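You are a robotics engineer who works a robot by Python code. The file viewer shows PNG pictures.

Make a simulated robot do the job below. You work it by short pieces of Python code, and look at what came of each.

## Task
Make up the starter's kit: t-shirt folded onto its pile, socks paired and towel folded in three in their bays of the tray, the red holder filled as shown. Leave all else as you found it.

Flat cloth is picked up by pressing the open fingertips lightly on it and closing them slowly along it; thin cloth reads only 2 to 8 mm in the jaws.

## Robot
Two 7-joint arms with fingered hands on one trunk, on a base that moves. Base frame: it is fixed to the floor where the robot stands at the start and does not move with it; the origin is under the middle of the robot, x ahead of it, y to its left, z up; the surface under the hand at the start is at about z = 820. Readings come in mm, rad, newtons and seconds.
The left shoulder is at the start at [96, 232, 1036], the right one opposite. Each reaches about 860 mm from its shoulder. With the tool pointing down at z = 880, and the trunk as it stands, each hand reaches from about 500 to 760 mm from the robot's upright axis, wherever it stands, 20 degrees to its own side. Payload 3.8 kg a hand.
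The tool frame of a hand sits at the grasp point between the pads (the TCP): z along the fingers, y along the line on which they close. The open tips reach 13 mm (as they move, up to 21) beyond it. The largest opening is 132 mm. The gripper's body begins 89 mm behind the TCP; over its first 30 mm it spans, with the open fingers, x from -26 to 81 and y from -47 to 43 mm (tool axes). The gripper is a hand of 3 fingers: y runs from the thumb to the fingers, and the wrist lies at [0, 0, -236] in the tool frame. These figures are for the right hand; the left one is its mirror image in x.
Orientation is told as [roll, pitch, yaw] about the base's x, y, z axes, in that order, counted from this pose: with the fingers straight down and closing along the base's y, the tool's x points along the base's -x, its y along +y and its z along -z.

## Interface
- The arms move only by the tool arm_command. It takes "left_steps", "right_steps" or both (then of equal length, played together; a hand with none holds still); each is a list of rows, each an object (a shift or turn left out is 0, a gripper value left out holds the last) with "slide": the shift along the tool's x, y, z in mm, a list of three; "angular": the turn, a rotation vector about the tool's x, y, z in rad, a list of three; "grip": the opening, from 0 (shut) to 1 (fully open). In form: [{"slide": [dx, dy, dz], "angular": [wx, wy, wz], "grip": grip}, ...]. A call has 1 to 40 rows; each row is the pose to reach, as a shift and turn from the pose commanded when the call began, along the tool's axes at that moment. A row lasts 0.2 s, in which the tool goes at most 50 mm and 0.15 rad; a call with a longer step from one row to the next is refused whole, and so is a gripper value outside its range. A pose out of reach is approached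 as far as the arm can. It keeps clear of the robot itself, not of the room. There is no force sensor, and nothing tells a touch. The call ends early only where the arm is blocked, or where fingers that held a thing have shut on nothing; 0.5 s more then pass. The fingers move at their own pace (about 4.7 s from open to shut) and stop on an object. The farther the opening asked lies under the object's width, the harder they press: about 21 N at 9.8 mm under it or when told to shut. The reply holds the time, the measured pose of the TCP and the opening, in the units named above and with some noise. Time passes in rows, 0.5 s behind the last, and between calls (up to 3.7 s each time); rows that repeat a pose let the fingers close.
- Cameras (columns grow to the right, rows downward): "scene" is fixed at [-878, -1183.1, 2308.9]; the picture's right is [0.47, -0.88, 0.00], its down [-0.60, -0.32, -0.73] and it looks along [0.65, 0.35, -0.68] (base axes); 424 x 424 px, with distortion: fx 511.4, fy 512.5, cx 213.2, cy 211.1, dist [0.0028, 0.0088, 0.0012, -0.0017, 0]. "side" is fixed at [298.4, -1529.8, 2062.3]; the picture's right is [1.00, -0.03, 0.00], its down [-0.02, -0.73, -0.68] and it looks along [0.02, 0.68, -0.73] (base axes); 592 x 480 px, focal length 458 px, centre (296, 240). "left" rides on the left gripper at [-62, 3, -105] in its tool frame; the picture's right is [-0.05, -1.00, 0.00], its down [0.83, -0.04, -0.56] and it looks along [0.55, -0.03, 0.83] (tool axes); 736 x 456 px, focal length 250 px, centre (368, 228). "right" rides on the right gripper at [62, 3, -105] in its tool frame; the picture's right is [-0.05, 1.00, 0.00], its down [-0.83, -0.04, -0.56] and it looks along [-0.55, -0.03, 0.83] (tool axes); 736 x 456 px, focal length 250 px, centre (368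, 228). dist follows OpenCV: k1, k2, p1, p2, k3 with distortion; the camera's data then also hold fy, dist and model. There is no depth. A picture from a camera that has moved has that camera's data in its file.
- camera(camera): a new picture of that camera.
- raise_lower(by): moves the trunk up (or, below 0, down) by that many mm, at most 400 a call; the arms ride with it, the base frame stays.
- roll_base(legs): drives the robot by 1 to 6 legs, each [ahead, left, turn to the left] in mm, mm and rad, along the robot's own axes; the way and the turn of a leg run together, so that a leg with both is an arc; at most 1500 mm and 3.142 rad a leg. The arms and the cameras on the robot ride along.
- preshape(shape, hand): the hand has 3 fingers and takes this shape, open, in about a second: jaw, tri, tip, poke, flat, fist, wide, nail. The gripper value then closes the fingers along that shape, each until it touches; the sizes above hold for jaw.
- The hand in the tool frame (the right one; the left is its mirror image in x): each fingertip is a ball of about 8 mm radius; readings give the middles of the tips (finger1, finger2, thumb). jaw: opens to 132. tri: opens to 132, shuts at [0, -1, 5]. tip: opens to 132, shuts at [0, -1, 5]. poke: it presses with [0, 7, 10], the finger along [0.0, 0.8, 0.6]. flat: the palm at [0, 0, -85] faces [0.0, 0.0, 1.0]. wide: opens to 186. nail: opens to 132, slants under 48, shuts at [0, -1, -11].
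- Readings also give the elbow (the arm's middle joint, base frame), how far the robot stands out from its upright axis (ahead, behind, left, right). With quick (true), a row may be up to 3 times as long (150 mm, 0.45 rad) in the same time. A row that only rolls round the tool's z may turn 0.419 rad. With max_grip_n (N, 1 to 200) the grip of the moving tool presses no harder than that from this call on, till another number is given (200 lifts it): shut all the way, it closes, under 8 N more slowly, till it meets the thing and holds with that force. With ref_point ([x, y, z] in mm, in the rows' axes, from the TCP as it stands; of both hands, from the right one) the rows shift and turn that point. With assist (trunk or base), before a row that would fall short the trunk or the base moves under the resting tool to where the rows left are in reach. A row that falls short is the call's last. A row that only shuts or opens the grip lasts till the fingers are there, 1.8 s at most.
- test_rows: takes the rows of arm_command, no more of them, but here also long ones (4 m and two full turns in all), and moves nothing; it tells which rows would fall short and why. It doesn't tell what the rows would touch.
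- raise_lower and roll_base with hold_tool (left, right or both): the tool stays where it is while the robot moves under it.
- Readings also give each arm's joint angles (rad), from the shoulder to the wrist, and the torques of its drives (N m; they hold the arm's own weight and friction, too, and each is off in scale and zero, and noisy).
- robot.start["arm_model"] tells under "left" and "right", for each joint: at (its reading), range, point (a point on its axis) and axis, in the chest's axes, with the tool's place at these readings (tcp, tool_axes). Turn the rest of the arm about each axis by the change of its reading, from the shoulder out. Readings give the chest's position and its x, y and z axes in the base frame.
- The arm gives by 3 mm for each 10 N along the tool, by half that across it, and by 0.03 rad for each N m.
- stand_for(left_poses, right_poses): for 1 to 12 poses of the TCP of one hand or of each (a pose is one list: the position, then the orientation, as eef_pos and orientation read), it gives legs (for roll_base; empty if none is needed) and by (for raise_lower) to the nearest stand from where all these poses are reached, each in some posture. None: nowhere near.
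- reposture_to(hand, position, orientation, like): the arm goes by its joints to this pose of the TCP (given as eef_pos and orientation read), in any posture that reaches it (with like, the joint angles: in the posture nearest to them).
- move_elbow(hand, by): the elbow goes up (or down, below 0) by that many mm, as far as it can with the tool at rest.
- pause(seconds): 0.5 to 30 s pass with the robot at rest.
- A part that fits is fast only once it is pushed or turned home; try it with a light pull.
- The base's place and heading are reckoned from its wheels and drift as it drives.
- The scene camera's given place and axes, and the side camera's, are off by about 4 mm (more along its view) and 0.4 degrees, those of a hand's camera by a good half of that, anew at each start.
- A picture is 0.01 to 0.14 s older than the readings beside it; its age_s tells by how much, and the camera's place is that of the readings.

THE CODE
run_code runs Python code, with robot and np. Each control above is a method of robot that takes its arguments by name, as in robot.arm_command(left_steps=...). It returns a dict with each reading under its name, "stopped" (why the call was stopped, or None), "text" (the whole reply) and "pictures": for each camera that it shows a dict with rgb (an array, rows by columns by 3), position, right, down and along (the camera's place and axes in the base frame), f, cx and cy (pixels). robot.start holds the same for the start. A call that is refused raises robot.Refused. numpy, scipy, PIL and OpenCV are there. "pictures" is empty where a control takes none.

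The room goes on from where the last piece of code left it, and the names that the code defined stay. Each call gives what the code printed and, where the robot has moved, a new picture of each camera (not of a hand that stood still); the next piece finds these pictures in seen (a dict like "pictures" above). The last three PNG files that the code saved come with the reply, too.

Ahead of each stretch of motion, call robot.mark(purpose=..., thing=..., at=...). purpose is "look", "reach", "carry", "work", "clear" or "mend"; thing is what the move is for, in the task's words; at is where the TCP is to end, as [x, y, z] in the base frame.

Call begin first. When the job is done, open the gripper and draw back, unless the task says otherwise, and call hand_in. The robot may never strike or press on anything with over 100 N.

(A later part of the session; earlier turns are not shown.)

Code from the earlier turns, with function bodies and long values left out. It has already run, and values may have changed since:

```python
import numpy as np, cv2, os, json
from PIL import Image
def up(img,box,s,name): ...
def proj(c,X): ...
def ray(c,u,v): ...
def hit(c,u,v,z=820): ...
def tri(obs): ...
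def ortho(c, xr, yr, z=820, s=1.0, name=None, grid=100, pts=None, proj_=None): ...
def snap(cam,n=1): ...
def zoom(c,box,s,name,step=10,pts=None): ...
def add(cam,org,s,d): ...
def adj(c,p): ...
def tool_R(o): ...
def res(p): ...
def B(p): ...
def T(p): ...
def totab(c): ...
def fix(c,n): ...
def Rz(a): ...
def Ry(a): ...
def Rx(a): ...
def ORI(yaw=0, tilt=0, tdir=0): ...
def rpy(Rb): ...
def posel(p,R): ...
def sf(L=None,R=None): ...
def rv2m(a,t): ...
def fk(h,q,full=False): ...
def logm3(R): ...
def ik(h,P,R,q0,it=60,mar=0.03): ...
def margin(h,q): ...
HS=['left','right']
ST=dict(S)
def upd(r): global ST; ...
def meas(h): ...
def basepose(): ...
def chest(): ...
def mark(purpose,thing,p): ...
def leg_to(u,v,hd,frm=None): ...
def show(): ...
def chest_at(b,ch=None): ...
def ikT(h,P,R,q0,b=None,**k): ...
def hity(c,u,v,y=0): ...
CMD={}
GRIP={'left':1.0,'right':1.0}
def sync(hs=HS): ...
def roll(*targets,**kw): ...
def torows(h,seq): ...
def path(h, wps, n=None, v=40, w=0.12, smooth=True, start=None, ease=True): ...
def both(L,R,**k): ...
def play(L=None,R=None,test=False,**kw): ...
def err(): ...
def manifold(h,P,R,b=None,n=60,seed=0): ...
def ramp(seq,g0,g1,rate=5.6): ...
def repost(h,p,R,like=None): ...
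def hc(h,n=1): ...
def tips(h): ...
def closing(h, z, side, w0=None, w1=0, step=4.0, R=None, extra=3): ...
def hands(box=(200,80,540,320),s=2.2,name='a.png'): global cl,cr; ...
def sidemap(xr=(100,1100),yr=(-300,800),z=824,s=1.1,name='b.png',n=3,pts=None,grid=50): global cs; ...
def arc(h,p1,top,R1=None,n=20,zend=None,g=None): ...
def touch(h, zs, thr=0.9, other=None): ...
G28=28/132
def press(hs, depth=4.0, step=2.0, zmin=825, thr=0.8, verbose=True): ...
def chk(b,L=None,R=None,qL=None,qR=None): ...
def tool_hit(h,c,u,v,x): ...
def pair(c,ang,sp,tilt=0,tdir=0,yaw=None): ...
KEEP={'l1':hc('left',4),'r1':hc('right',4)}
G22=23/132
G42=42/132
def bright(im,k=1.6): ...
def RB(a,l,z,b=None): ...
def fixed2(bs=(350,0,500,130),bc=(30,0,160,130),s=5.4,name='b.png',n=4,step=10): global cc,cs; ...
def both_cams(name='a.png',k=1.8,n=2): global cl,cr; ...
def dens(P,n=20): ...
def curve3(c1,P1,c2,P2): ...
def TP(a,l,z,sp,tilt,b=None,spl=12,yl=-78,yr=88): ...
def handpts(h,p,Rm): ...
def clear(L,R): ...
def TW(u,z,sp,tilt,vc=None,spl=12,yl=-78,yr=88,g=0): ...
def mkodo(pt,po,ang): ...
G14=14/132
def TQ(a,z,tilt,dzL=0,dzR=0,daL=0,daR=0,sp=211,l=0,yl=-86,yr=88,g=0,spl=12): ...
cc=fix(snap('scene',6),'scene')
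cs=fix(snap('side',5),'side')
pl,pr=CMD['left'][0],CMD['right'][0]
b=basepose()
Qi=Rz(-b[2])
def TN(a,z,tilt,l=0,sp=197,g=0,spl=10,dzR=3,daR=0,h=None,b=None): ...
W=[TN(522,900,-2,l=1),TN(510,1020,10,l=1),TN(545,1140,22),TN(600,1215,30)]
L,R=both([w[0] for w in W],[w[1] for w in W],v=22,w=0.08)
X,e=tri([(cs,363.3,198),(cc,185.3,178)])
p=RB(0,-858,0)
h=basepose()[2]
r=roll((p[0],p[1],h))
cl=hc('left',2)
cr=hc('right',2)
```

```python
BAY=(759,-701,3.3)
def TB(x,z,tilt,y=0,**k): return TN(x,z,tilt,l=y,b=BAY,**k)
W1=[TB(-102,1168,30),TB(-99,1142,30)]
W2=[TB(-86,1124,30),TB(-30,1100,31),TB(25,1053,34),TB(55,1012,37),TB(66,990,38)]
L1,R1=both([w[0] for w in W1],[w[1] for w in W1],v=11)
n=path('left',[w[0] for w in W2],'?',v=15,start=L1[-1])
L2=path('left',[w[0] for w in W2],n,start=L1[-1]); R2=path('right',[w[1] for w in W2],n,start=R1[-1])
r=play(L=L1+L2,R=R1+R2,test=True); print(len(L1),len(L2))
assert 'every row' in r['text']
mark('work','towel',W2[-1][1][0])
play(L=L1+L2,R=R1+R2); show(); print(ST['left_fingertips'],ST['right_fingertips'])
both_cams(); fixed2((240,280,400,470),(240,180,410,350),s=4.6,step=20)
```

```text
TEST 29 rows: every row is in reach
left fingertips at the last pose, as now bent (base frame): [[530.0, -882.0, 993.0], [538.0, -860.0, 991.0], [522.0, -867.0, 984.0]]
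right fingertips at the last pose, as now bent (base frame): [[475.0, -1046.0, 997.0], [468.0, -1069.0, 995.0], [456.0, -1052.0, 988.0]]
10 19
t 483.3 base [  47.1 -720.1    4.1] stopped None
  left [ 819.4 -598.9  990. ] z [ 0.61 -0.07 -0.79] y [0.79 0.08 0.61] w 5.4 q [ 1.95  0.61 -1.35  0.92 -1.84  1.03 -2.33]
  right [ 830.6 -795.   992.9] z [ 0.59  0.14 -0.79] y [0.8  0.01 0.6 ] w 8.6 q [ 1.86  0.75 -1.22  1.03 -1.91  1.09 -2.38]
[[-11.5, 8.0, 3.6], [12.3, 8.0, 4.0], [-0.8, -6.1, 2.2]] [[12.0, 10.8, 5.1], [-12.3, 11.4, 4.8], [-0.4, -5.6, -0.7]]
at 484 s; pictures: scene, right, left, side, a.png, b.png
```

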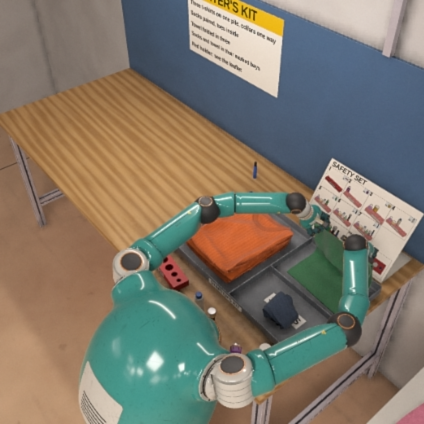

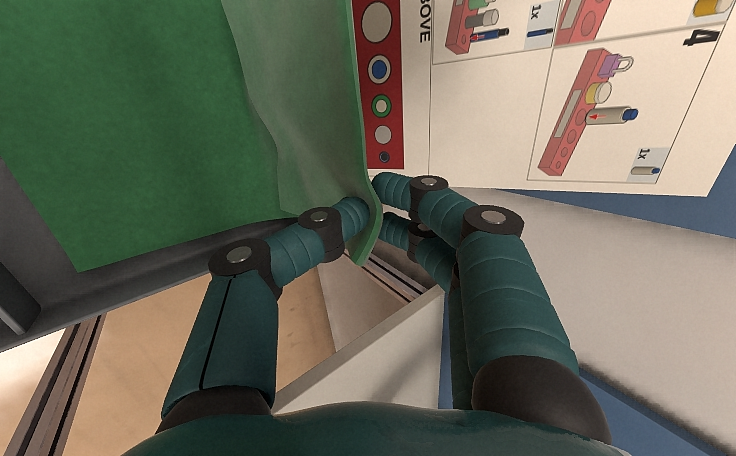

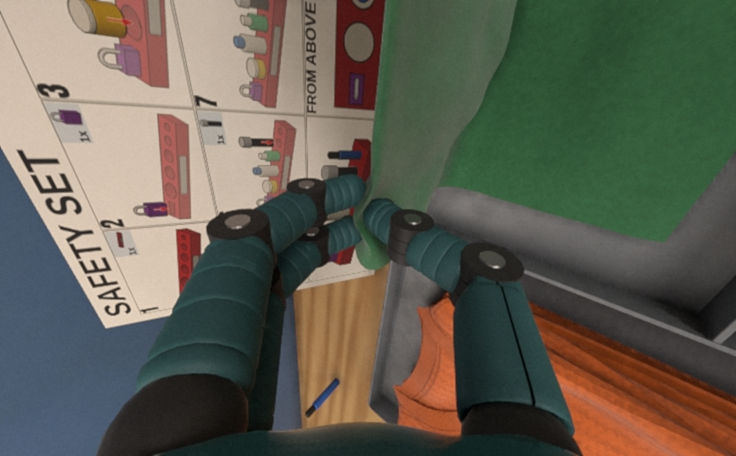

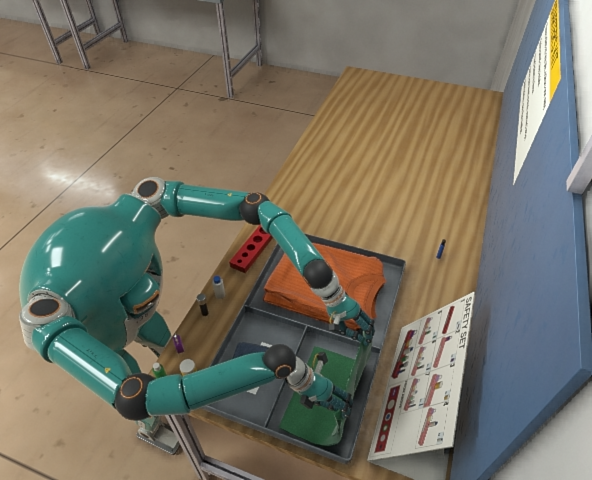

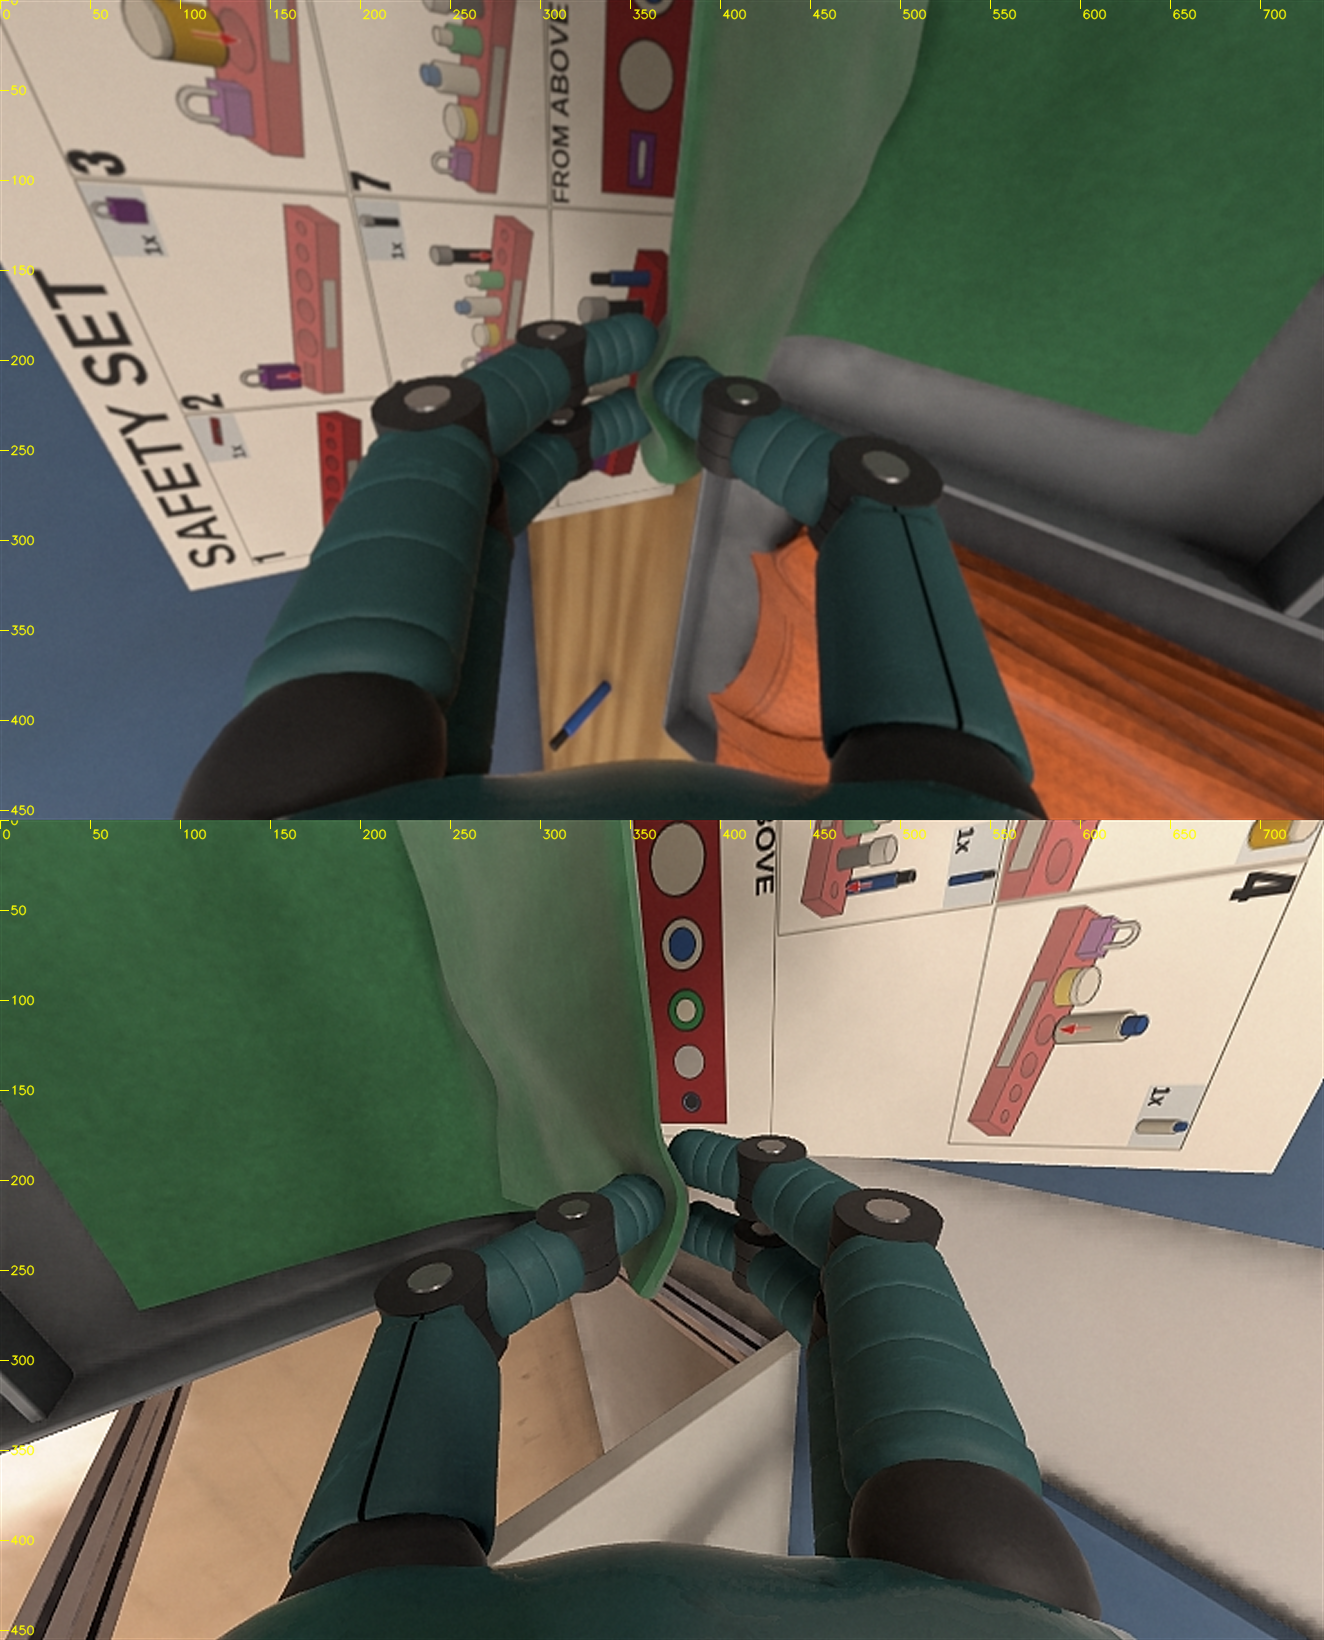

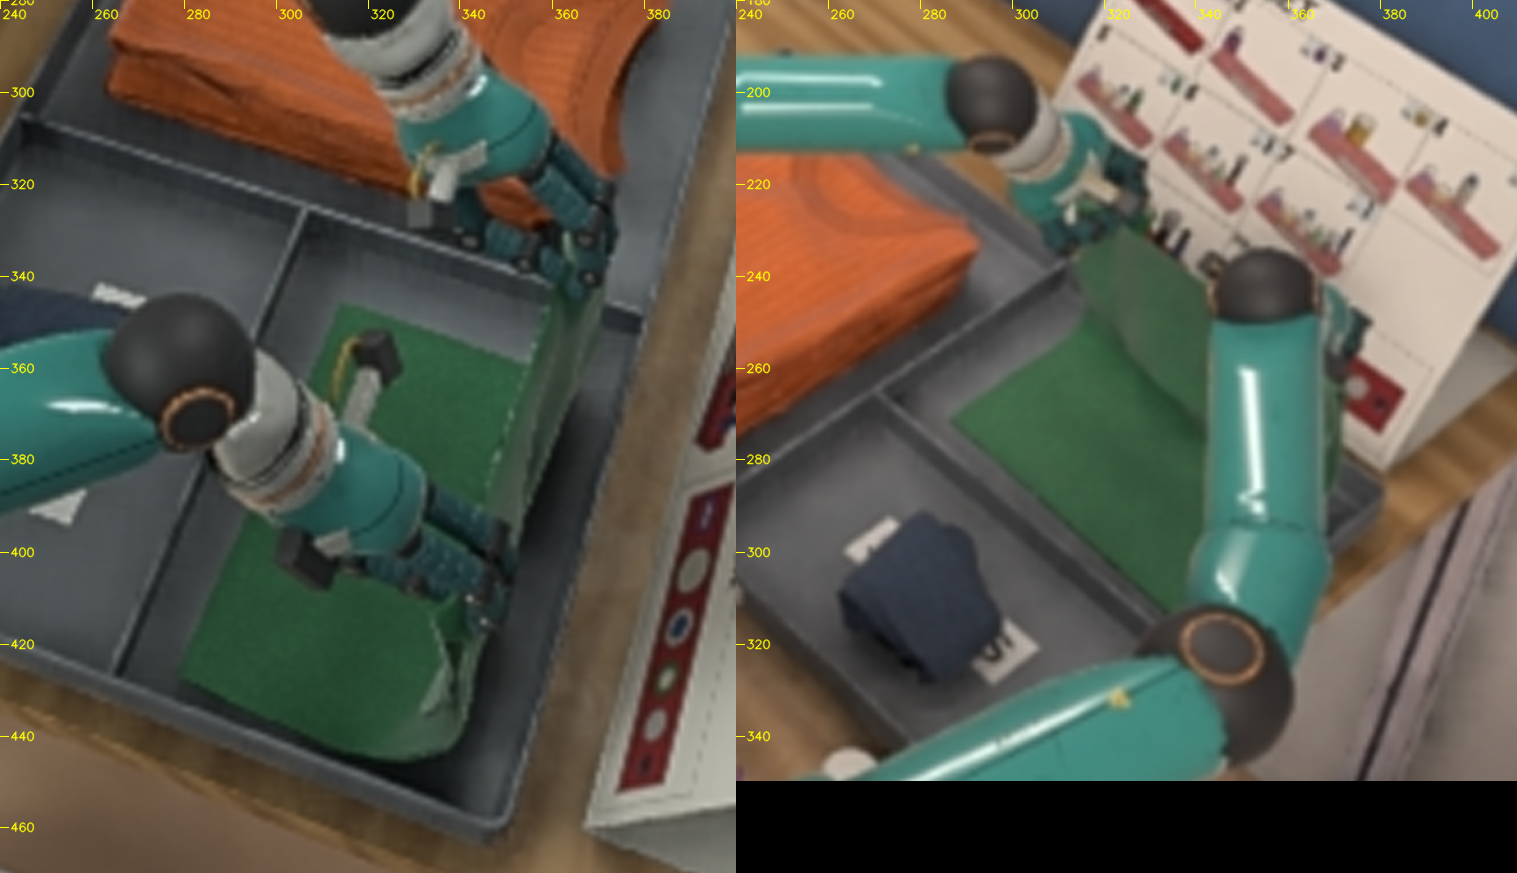

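```python
def inbay(p): return np.round(Rz(-BAY[2])@(np.array(p)-np.array([BAY[0],BAY[1],0])),1)
KEEP['leafL']=cl; KEEP['leafR']=cr
print('tail',inbay(hit(cl,665,241,831)),inbay(hit(cr,77,271,831)),inbay(hit(cl,735,153,831)),inbay(hit(cr,0,155,831)))
print('sides',inbay(hit(cl,520,208,831)),inbay(hit(cr,200,233,831)))
print('divider',inbay(hit(cl,712,342,853)),inbay(hit(cr,22,334,853)))
print('true tail',hit(cs,279,427.5,831),hit(cs,313.5,346,831))
for z in (845,855,865):
    print(z,'flap edge',[inbay(hit(cl,*p,z)) for p in [(516,0),(480,110),(445,180)]],[inbay(hit(cr,*p,z)) for p in [(222,0),(250,100),(275,150),(279,208)]])
print('TCP',inbay(meas('left')[0]),inbay(meas('right')[0]))
```

```text
tail [-77.8 118.4 831. ] [ -86.8 -140.9  831. ] [-79.6  57.8 831. ] [-82.6 -57.8 831. ]
sides [ 13.  122.9 831. ] [  -6.8 -140.7  831. ]
divider [-118.  168.  853.] [-118.5 -162.7  853. ]
true tail [ 644.92487355 -879.98996691  831.        ] [ 649.90005661 -616.97852771  831.        ]
845 flap edge [array([ 60.8, -19.9, 845. ]), array([ 65.3,  48.7, 845. ]), array([ 80.5, 111.6, 845. ])] [array([ 62. ,  22.1, 845. ]), array([ 62.6, -39.9, 845. ]), array([ 72.5, -81. , 845. ]), array([  62.5, -134.7,  845. ])]
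855 flap edge [array([ 58.3, -17.1, 855. ]), array([ 62.6,  48.7, 855. ]), array([ 77.2, 108.8, 855. ])] [array([ 59.5,  19.3, 855. ]), array([ 60.1, -40.2, 855. ]), array([ 69.6, -79.6, 855. ]), array([  60., -131.,  855.])]
865 flap edge [array([ 55.8, -14.3, 865. ]), array([ 59.9,  48.6, 865. ]), array([ 73.9, 106.1, 865. ])] [array([ 57. ,  16.4, 865. ]), array([ 57.6, -40.4, 865. ]), array([ 66.6, -78.1, 865. ]), array([  57.5, -127.3,  865. ])]
TCP [ 66.2  98.5 990. ] [ 66.1 -98.  992.9]
at 484 s; pictures: none, as the robot has not moved
```

```python
W=[TB(61,968,36),TB(30,942,32,daR=-1),TB(-17,905,27,daR=-2),TB(-56,875,23,daR=-3),TB(-76,858,21,daR=-4)]
L,R=both([w[0] for w in W],[w[1] for w in W],v=12,w=0.06)
r=play(L=L,R=R,test=True); print(clear(L,R))
assert 'every row' in r['text']
mark('work','towel',W[-1][1][0])
play(L=L,R=R); show(); print(ST['left_fingertips'],ST['right_fingertips'])
both_cams(); fixed2((240,280,400,470),(240,180,410,350),s=4.6,step=20)
```

```text
TEST 20 rows: every row is in reach
left fingertips at the last pose, as now bent (base frame): [[396.0, -836.0, 858.0], [404.0, -813.0, 857.0], [386.0, -820.0, 854.0]]
right fingertips at the last pose, as now bent (base frame): [[338.0, -998.0, 861.0], [330.0, -1021.0, 860.0], [318.0, -1004.0, 859.0]]
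[27. 26. 25. 25. 24. 23. 23. 22. 22. 21. 21. 20. 19. 19. 18. 18. 17. 17.
 16. 16.]
t 488.2 base [  47.1 -720.1    4.1] stopped None
  left [ 677.7 -606.1  857.9] z [ 0.36 -0.04 -0.93] y [0.93 0.07 0.36] w 5.0 q [ 1.8   0.76 -1.43  1.43 -1.85  1.17 -2.01]
  right [ 685.5 -803.5  861.7] z [ 0.35  0.08 -0.93] y [0.94 0.04 0.35] w 8.6 q [ 1.68  0.9  -1.29  1.53 -1.9   1.23 -2.06]
[[-11.5, 8.0, 3.6], [12.3, 8.0, 4.0], [-0.8, -6.1, 2.2]] [[12.0, 11.3, 4.1], [-12.3, 11.4, 4.8], [0.4, -6.8, 1.0]]
at 488 s; pictures: scene, right, left, side, a.png, b.png
```

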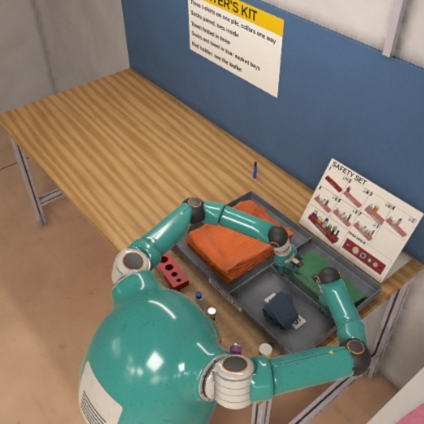

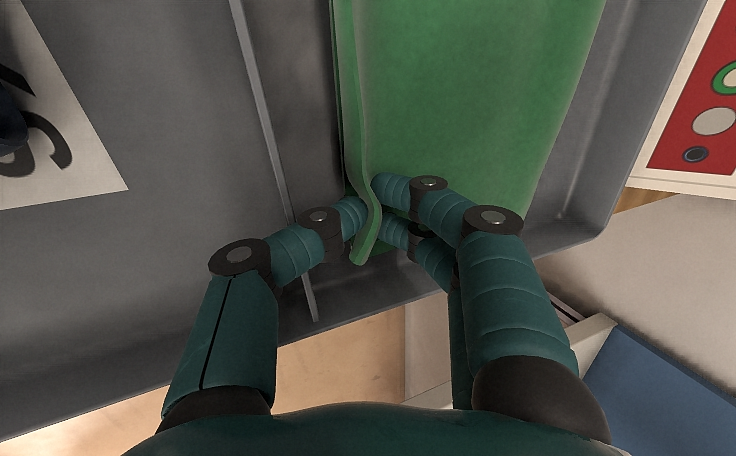

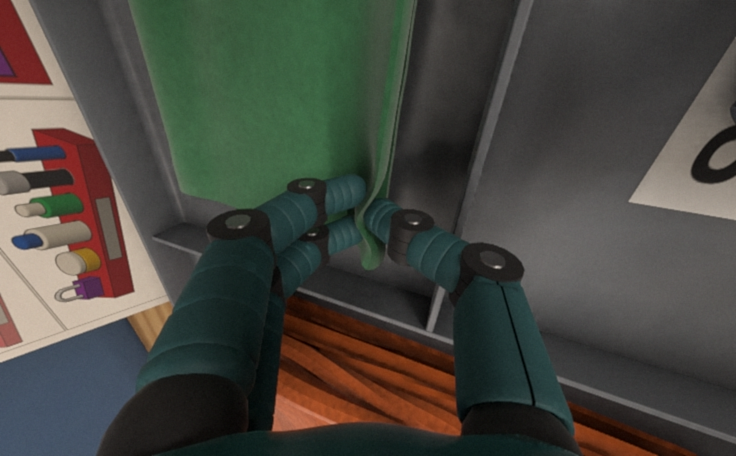

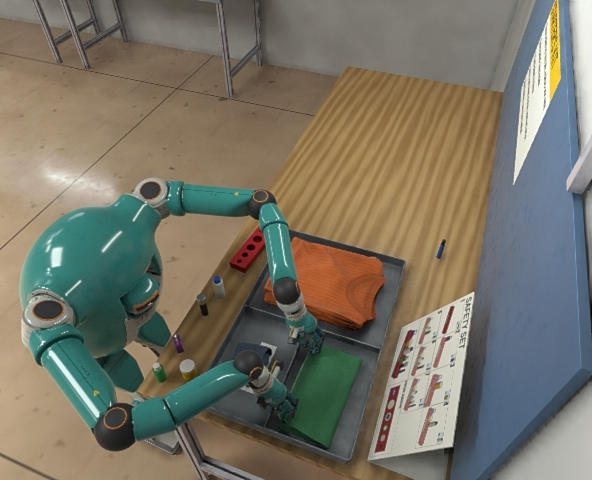

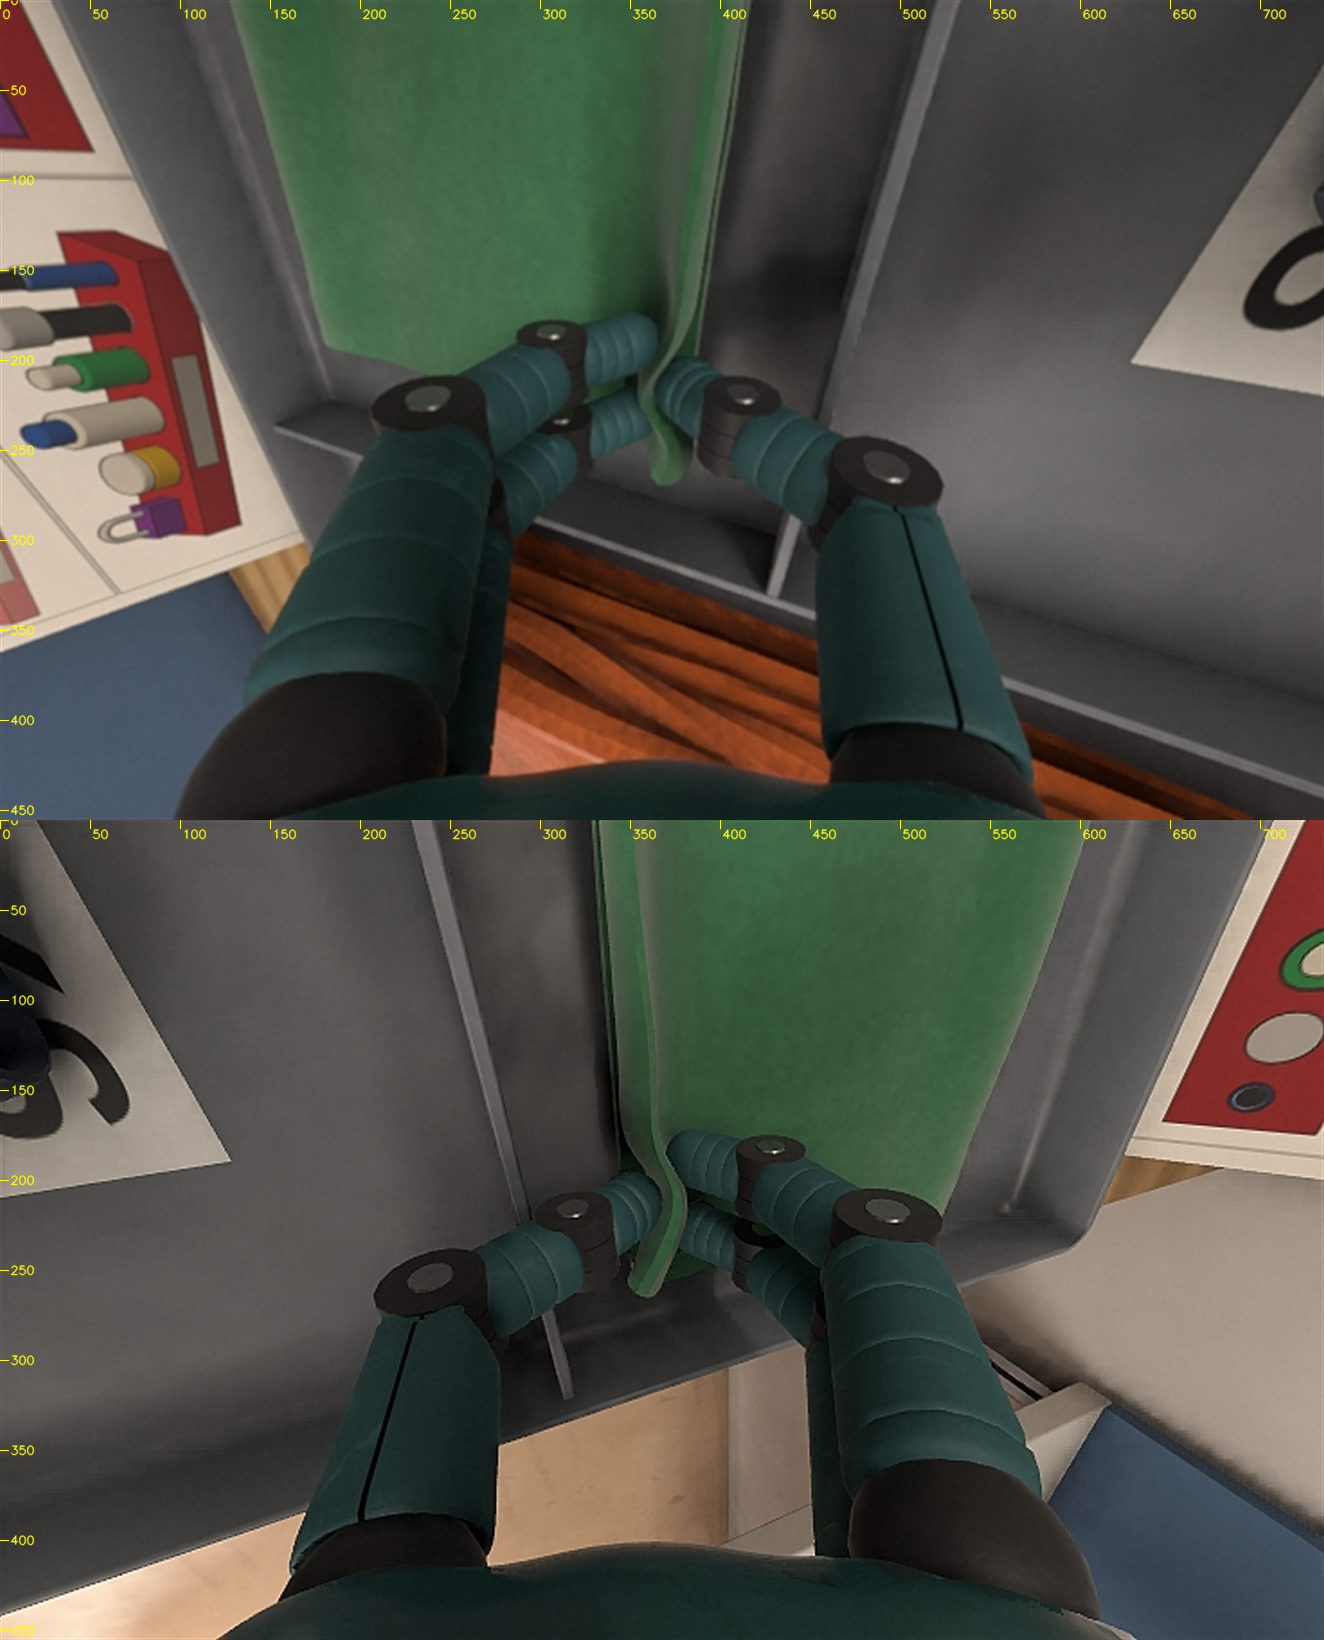

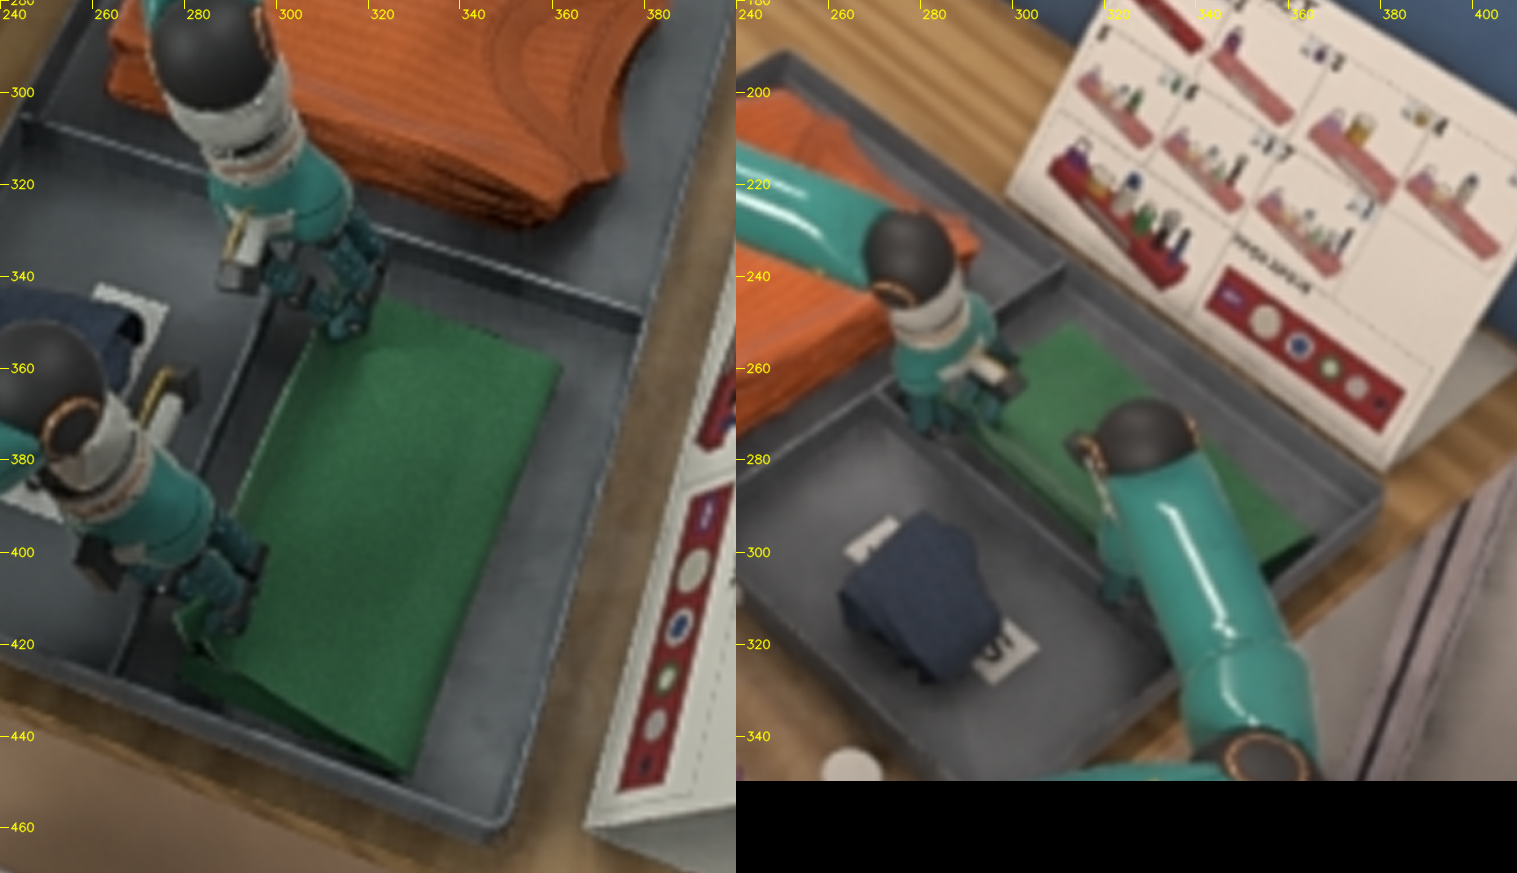

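```python
show()
```

```text
t 488.2 base [  47.1 -720.1    4.1] stopped None
  left [ 677.7 -606.1  857.9] z [ 0.36 -0.04 -0.93] y [0.93 0.07 0.36] w 5.0 q [ 1.8   0.76 -1.43  1.43 -1.85  1.17 -2.01]
  right [ 685.5 -803.5  861.7] z [ 0.35  0.08 -0.93] y [0.94 0.04 0.35] w 8.6 q [ 1.68  0.9  -1.29  1.53 -1.9   1.23 -2.06]
at 488 s; pictures: none, as the robot has not moved
```

```python
for h in HS: print(h,inbay(CMD[h][0]),GRIP[h]*132, inbay(meas(h)[0]))
both_cams(); fixed2(bs=(330,130,480,260),bc=(200,100,330,230))
print(TB(-77,860,21,daR=-4,g=G14))
```

```text
left [-76.   98.5 858. ] 0.0 [-75.7  99.4 857.9]
right [-80.  -98.5 861. ] 0.0 [-79.3 -98.1 861.7]
((array([ 676.45762347, -607.09576114,  860.        ]), array([[-0.04610916,  0.93337802,  0.35592053],
       [ 0.99699618,  0.06519552, -0.04181105],
       [-0.06222994,  0.35292354, -0.93358043]]), 0.10606060606060606), (array([ 683.80436951, -803.99935512,  863.        ]), array([[-0.06878832,  0.93468569,  0.34875612],
       [ 0.99568851,  0.04251636,  0.08244245],
       [ 0.06222994,  0.35292354, -0.93358043]]), 0.10606060606060606))
at 488 s; pictures: a.png, b.png
```

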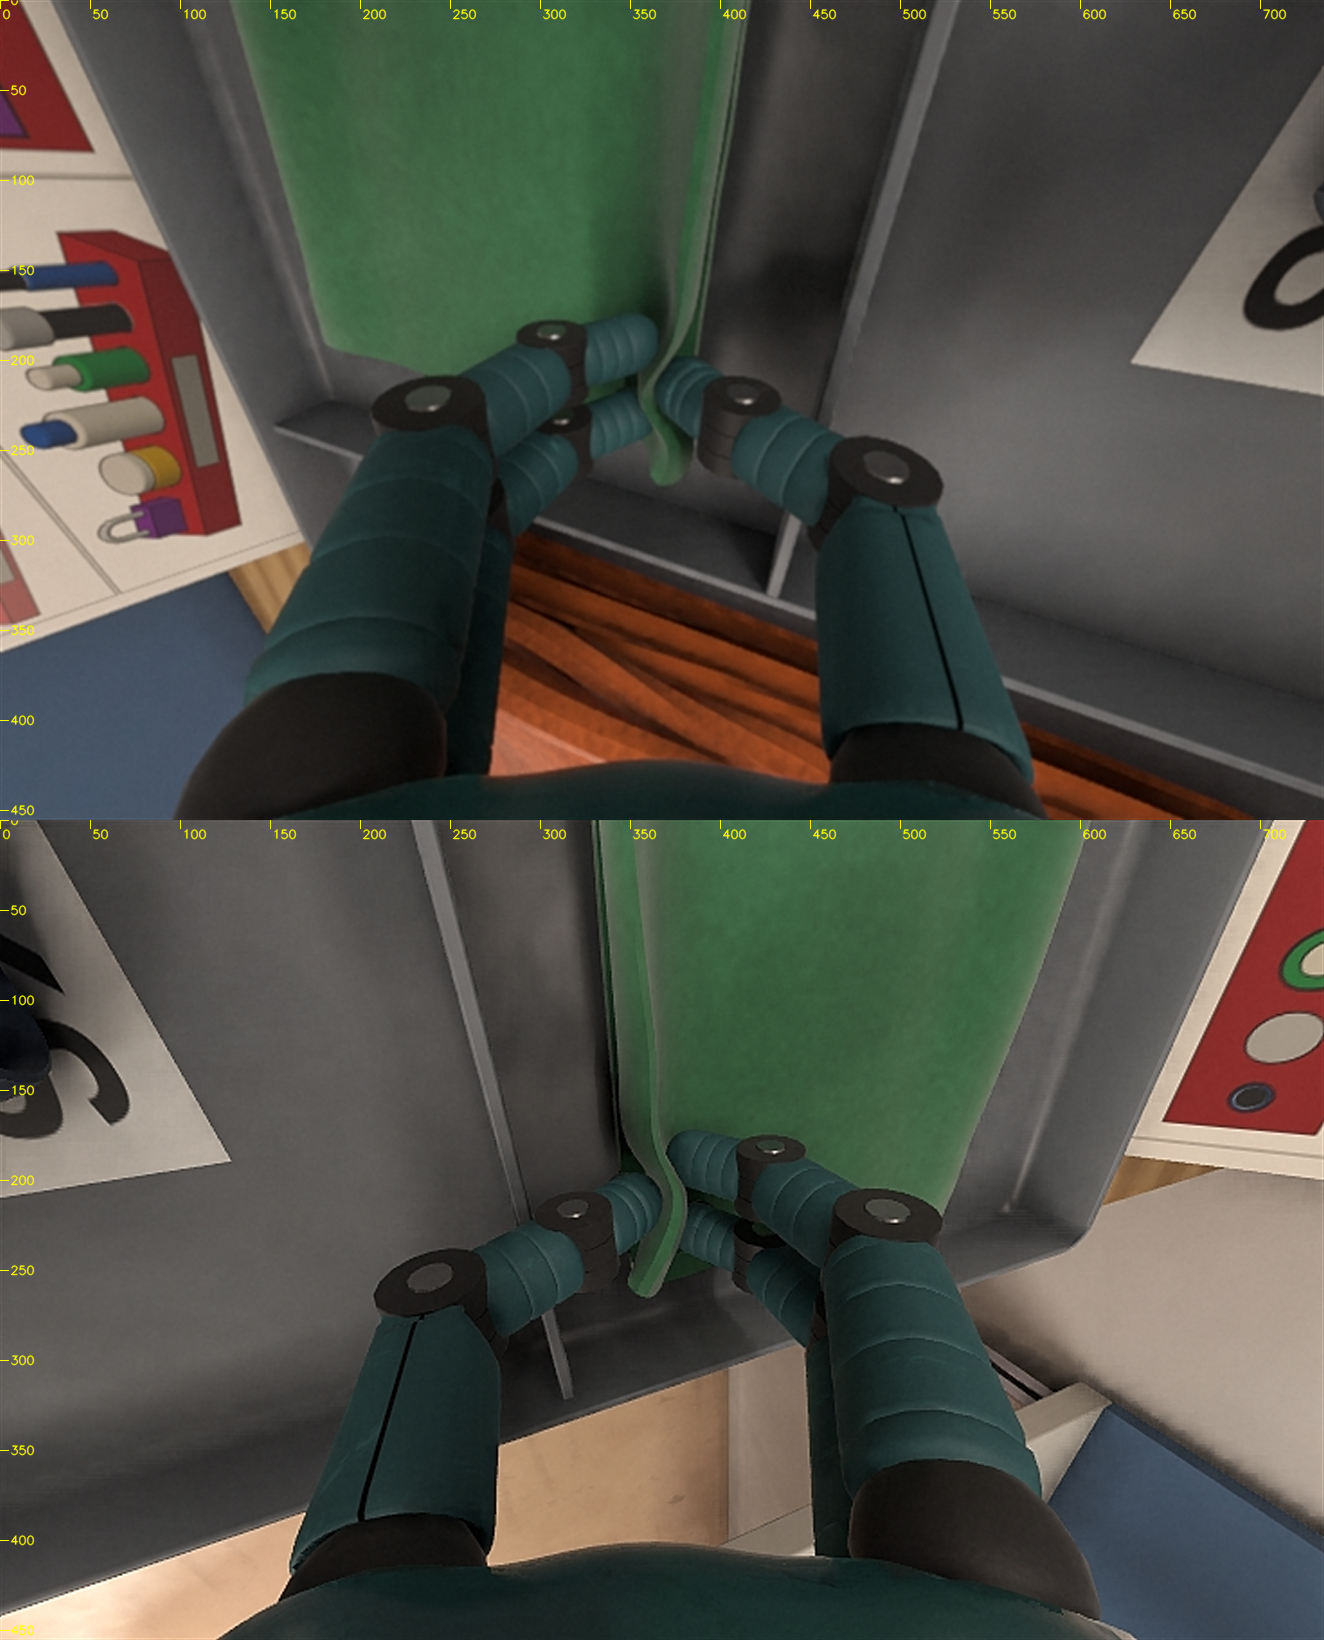

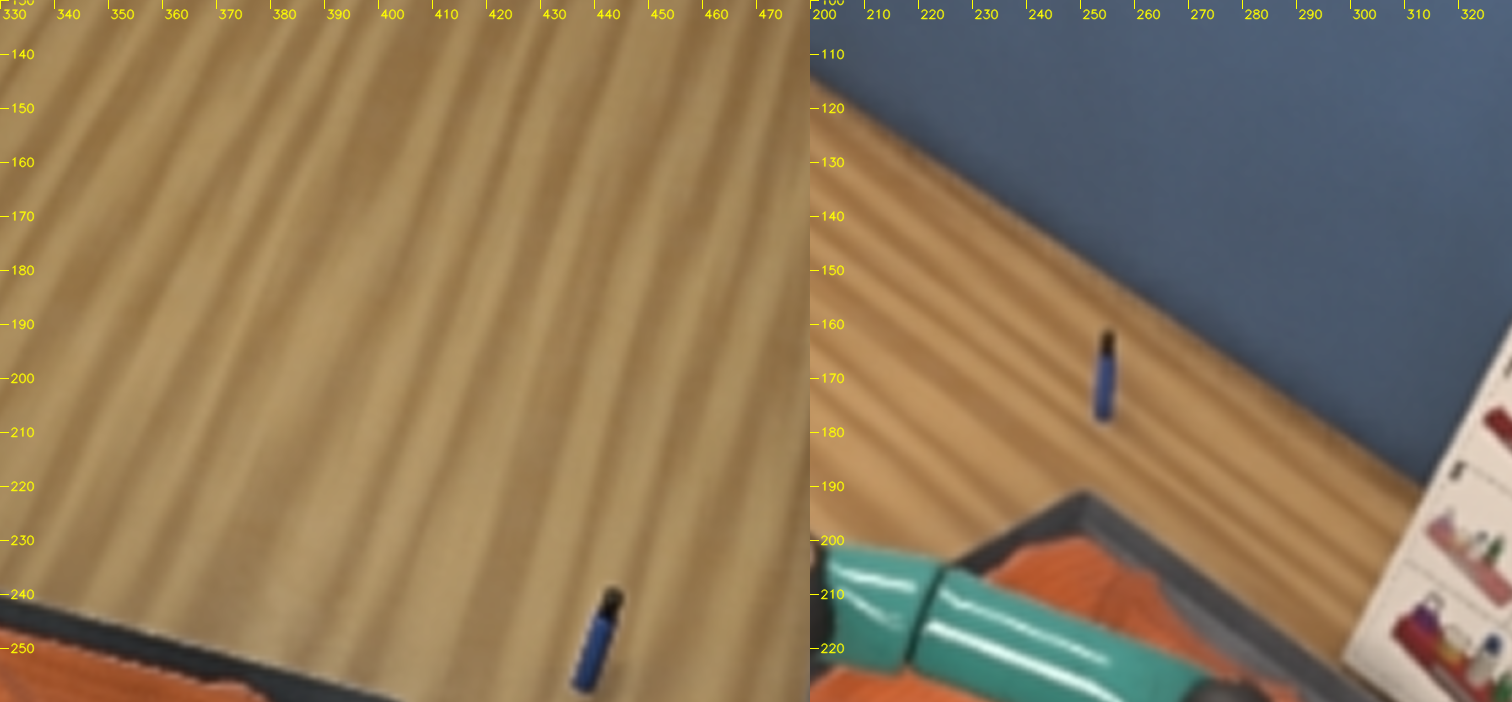

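```python
W=[TB(-76,858,21,daR=-4,g=G14),TB(-77,859,21,daR=-4,g=G14)]
L0=[W[0][0],W[1][0]]; R0=[W[0][1],W[1][1]]
W2=[TB(-88,868,21,daR=-4,g=G22),TB(-97,885,19,daR=-3,g=G28),TB(-120,960,12,sp=230,g=G42)]
st={'left':W[1][0],'right':W[1][1]}
n=max(path('left',[w[0] for w in W2],'?',start=st['left'],v=22),path('right',[w[1] for w in W2],'?',start=st['right'],v=22))
L=L0+path('left',[w[0] for w in W2],n,start=st['left'],v=22); R=R0+path('right',[w[1] for w in W2],n,start=st['right'],v=22)
for a in L: print(inbay(a[0]),round(a[2]*132,1))
r=play(L,R,test=True)
if 'every row' in r['text']:
    mark('clear','towel',W2[-1][0][0])
    play(L,R); show()
    both_cams(); fixed2(bs=(260,300,500,480),bc=(200,200,400,380),s=3.6)
```

```text
[-76.   98.5 858. ] 14.0
[-77.   98.5 859. ] 14.0
[-79.3  98.5 859.8] 16.4
[-85.3  98.5 865.1] 21.2
[-94.3  98.4 879. ] 26.4
[-102.3   99.3  898. ] 30.5
[-109.3  102.3  916.9] 34.1
[-115.1  107.1  936.3] 37.7
[-118.8  112.3  952.6] 40.7
[-120.  115.  960.] 42.0
TEST 10 rows: every row is in reach
left fingertips at the last pose, as now bent (base frame): [[360.0, -805.0, 958.0], [368.0, -783.0, 958.0], [350.0, -789.0, 957.0]]
right fingertips at the last pose, as now bent (base frame): [[294.0, -1000.0, 962.0], [287.0, -1023.0, 960.0], [273.0, -1006.0, 961.0]]
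t 491.2 base [  47.2 -720.2    4.1] stopped None
  left [ 632.5 -592.9  960.2] z [ 0.2  -0.02 -0.98] y [0.98 0.06 0.2 ] w 41.4 q [ 1.96  0.86 -1.36  1.49 -1.57  1.43 -2.08]
  right [ 646.  -822.4  963.7] z [ 0.2   0.05 -0.98] y [0.98 0.05 0.21] w 41.4 q [ 1.83  0.99 -1.21  1.58 -1.63  1.51 -2.13]
at 491 s; pictures: scene, right, left, side, a.png, b.png
```

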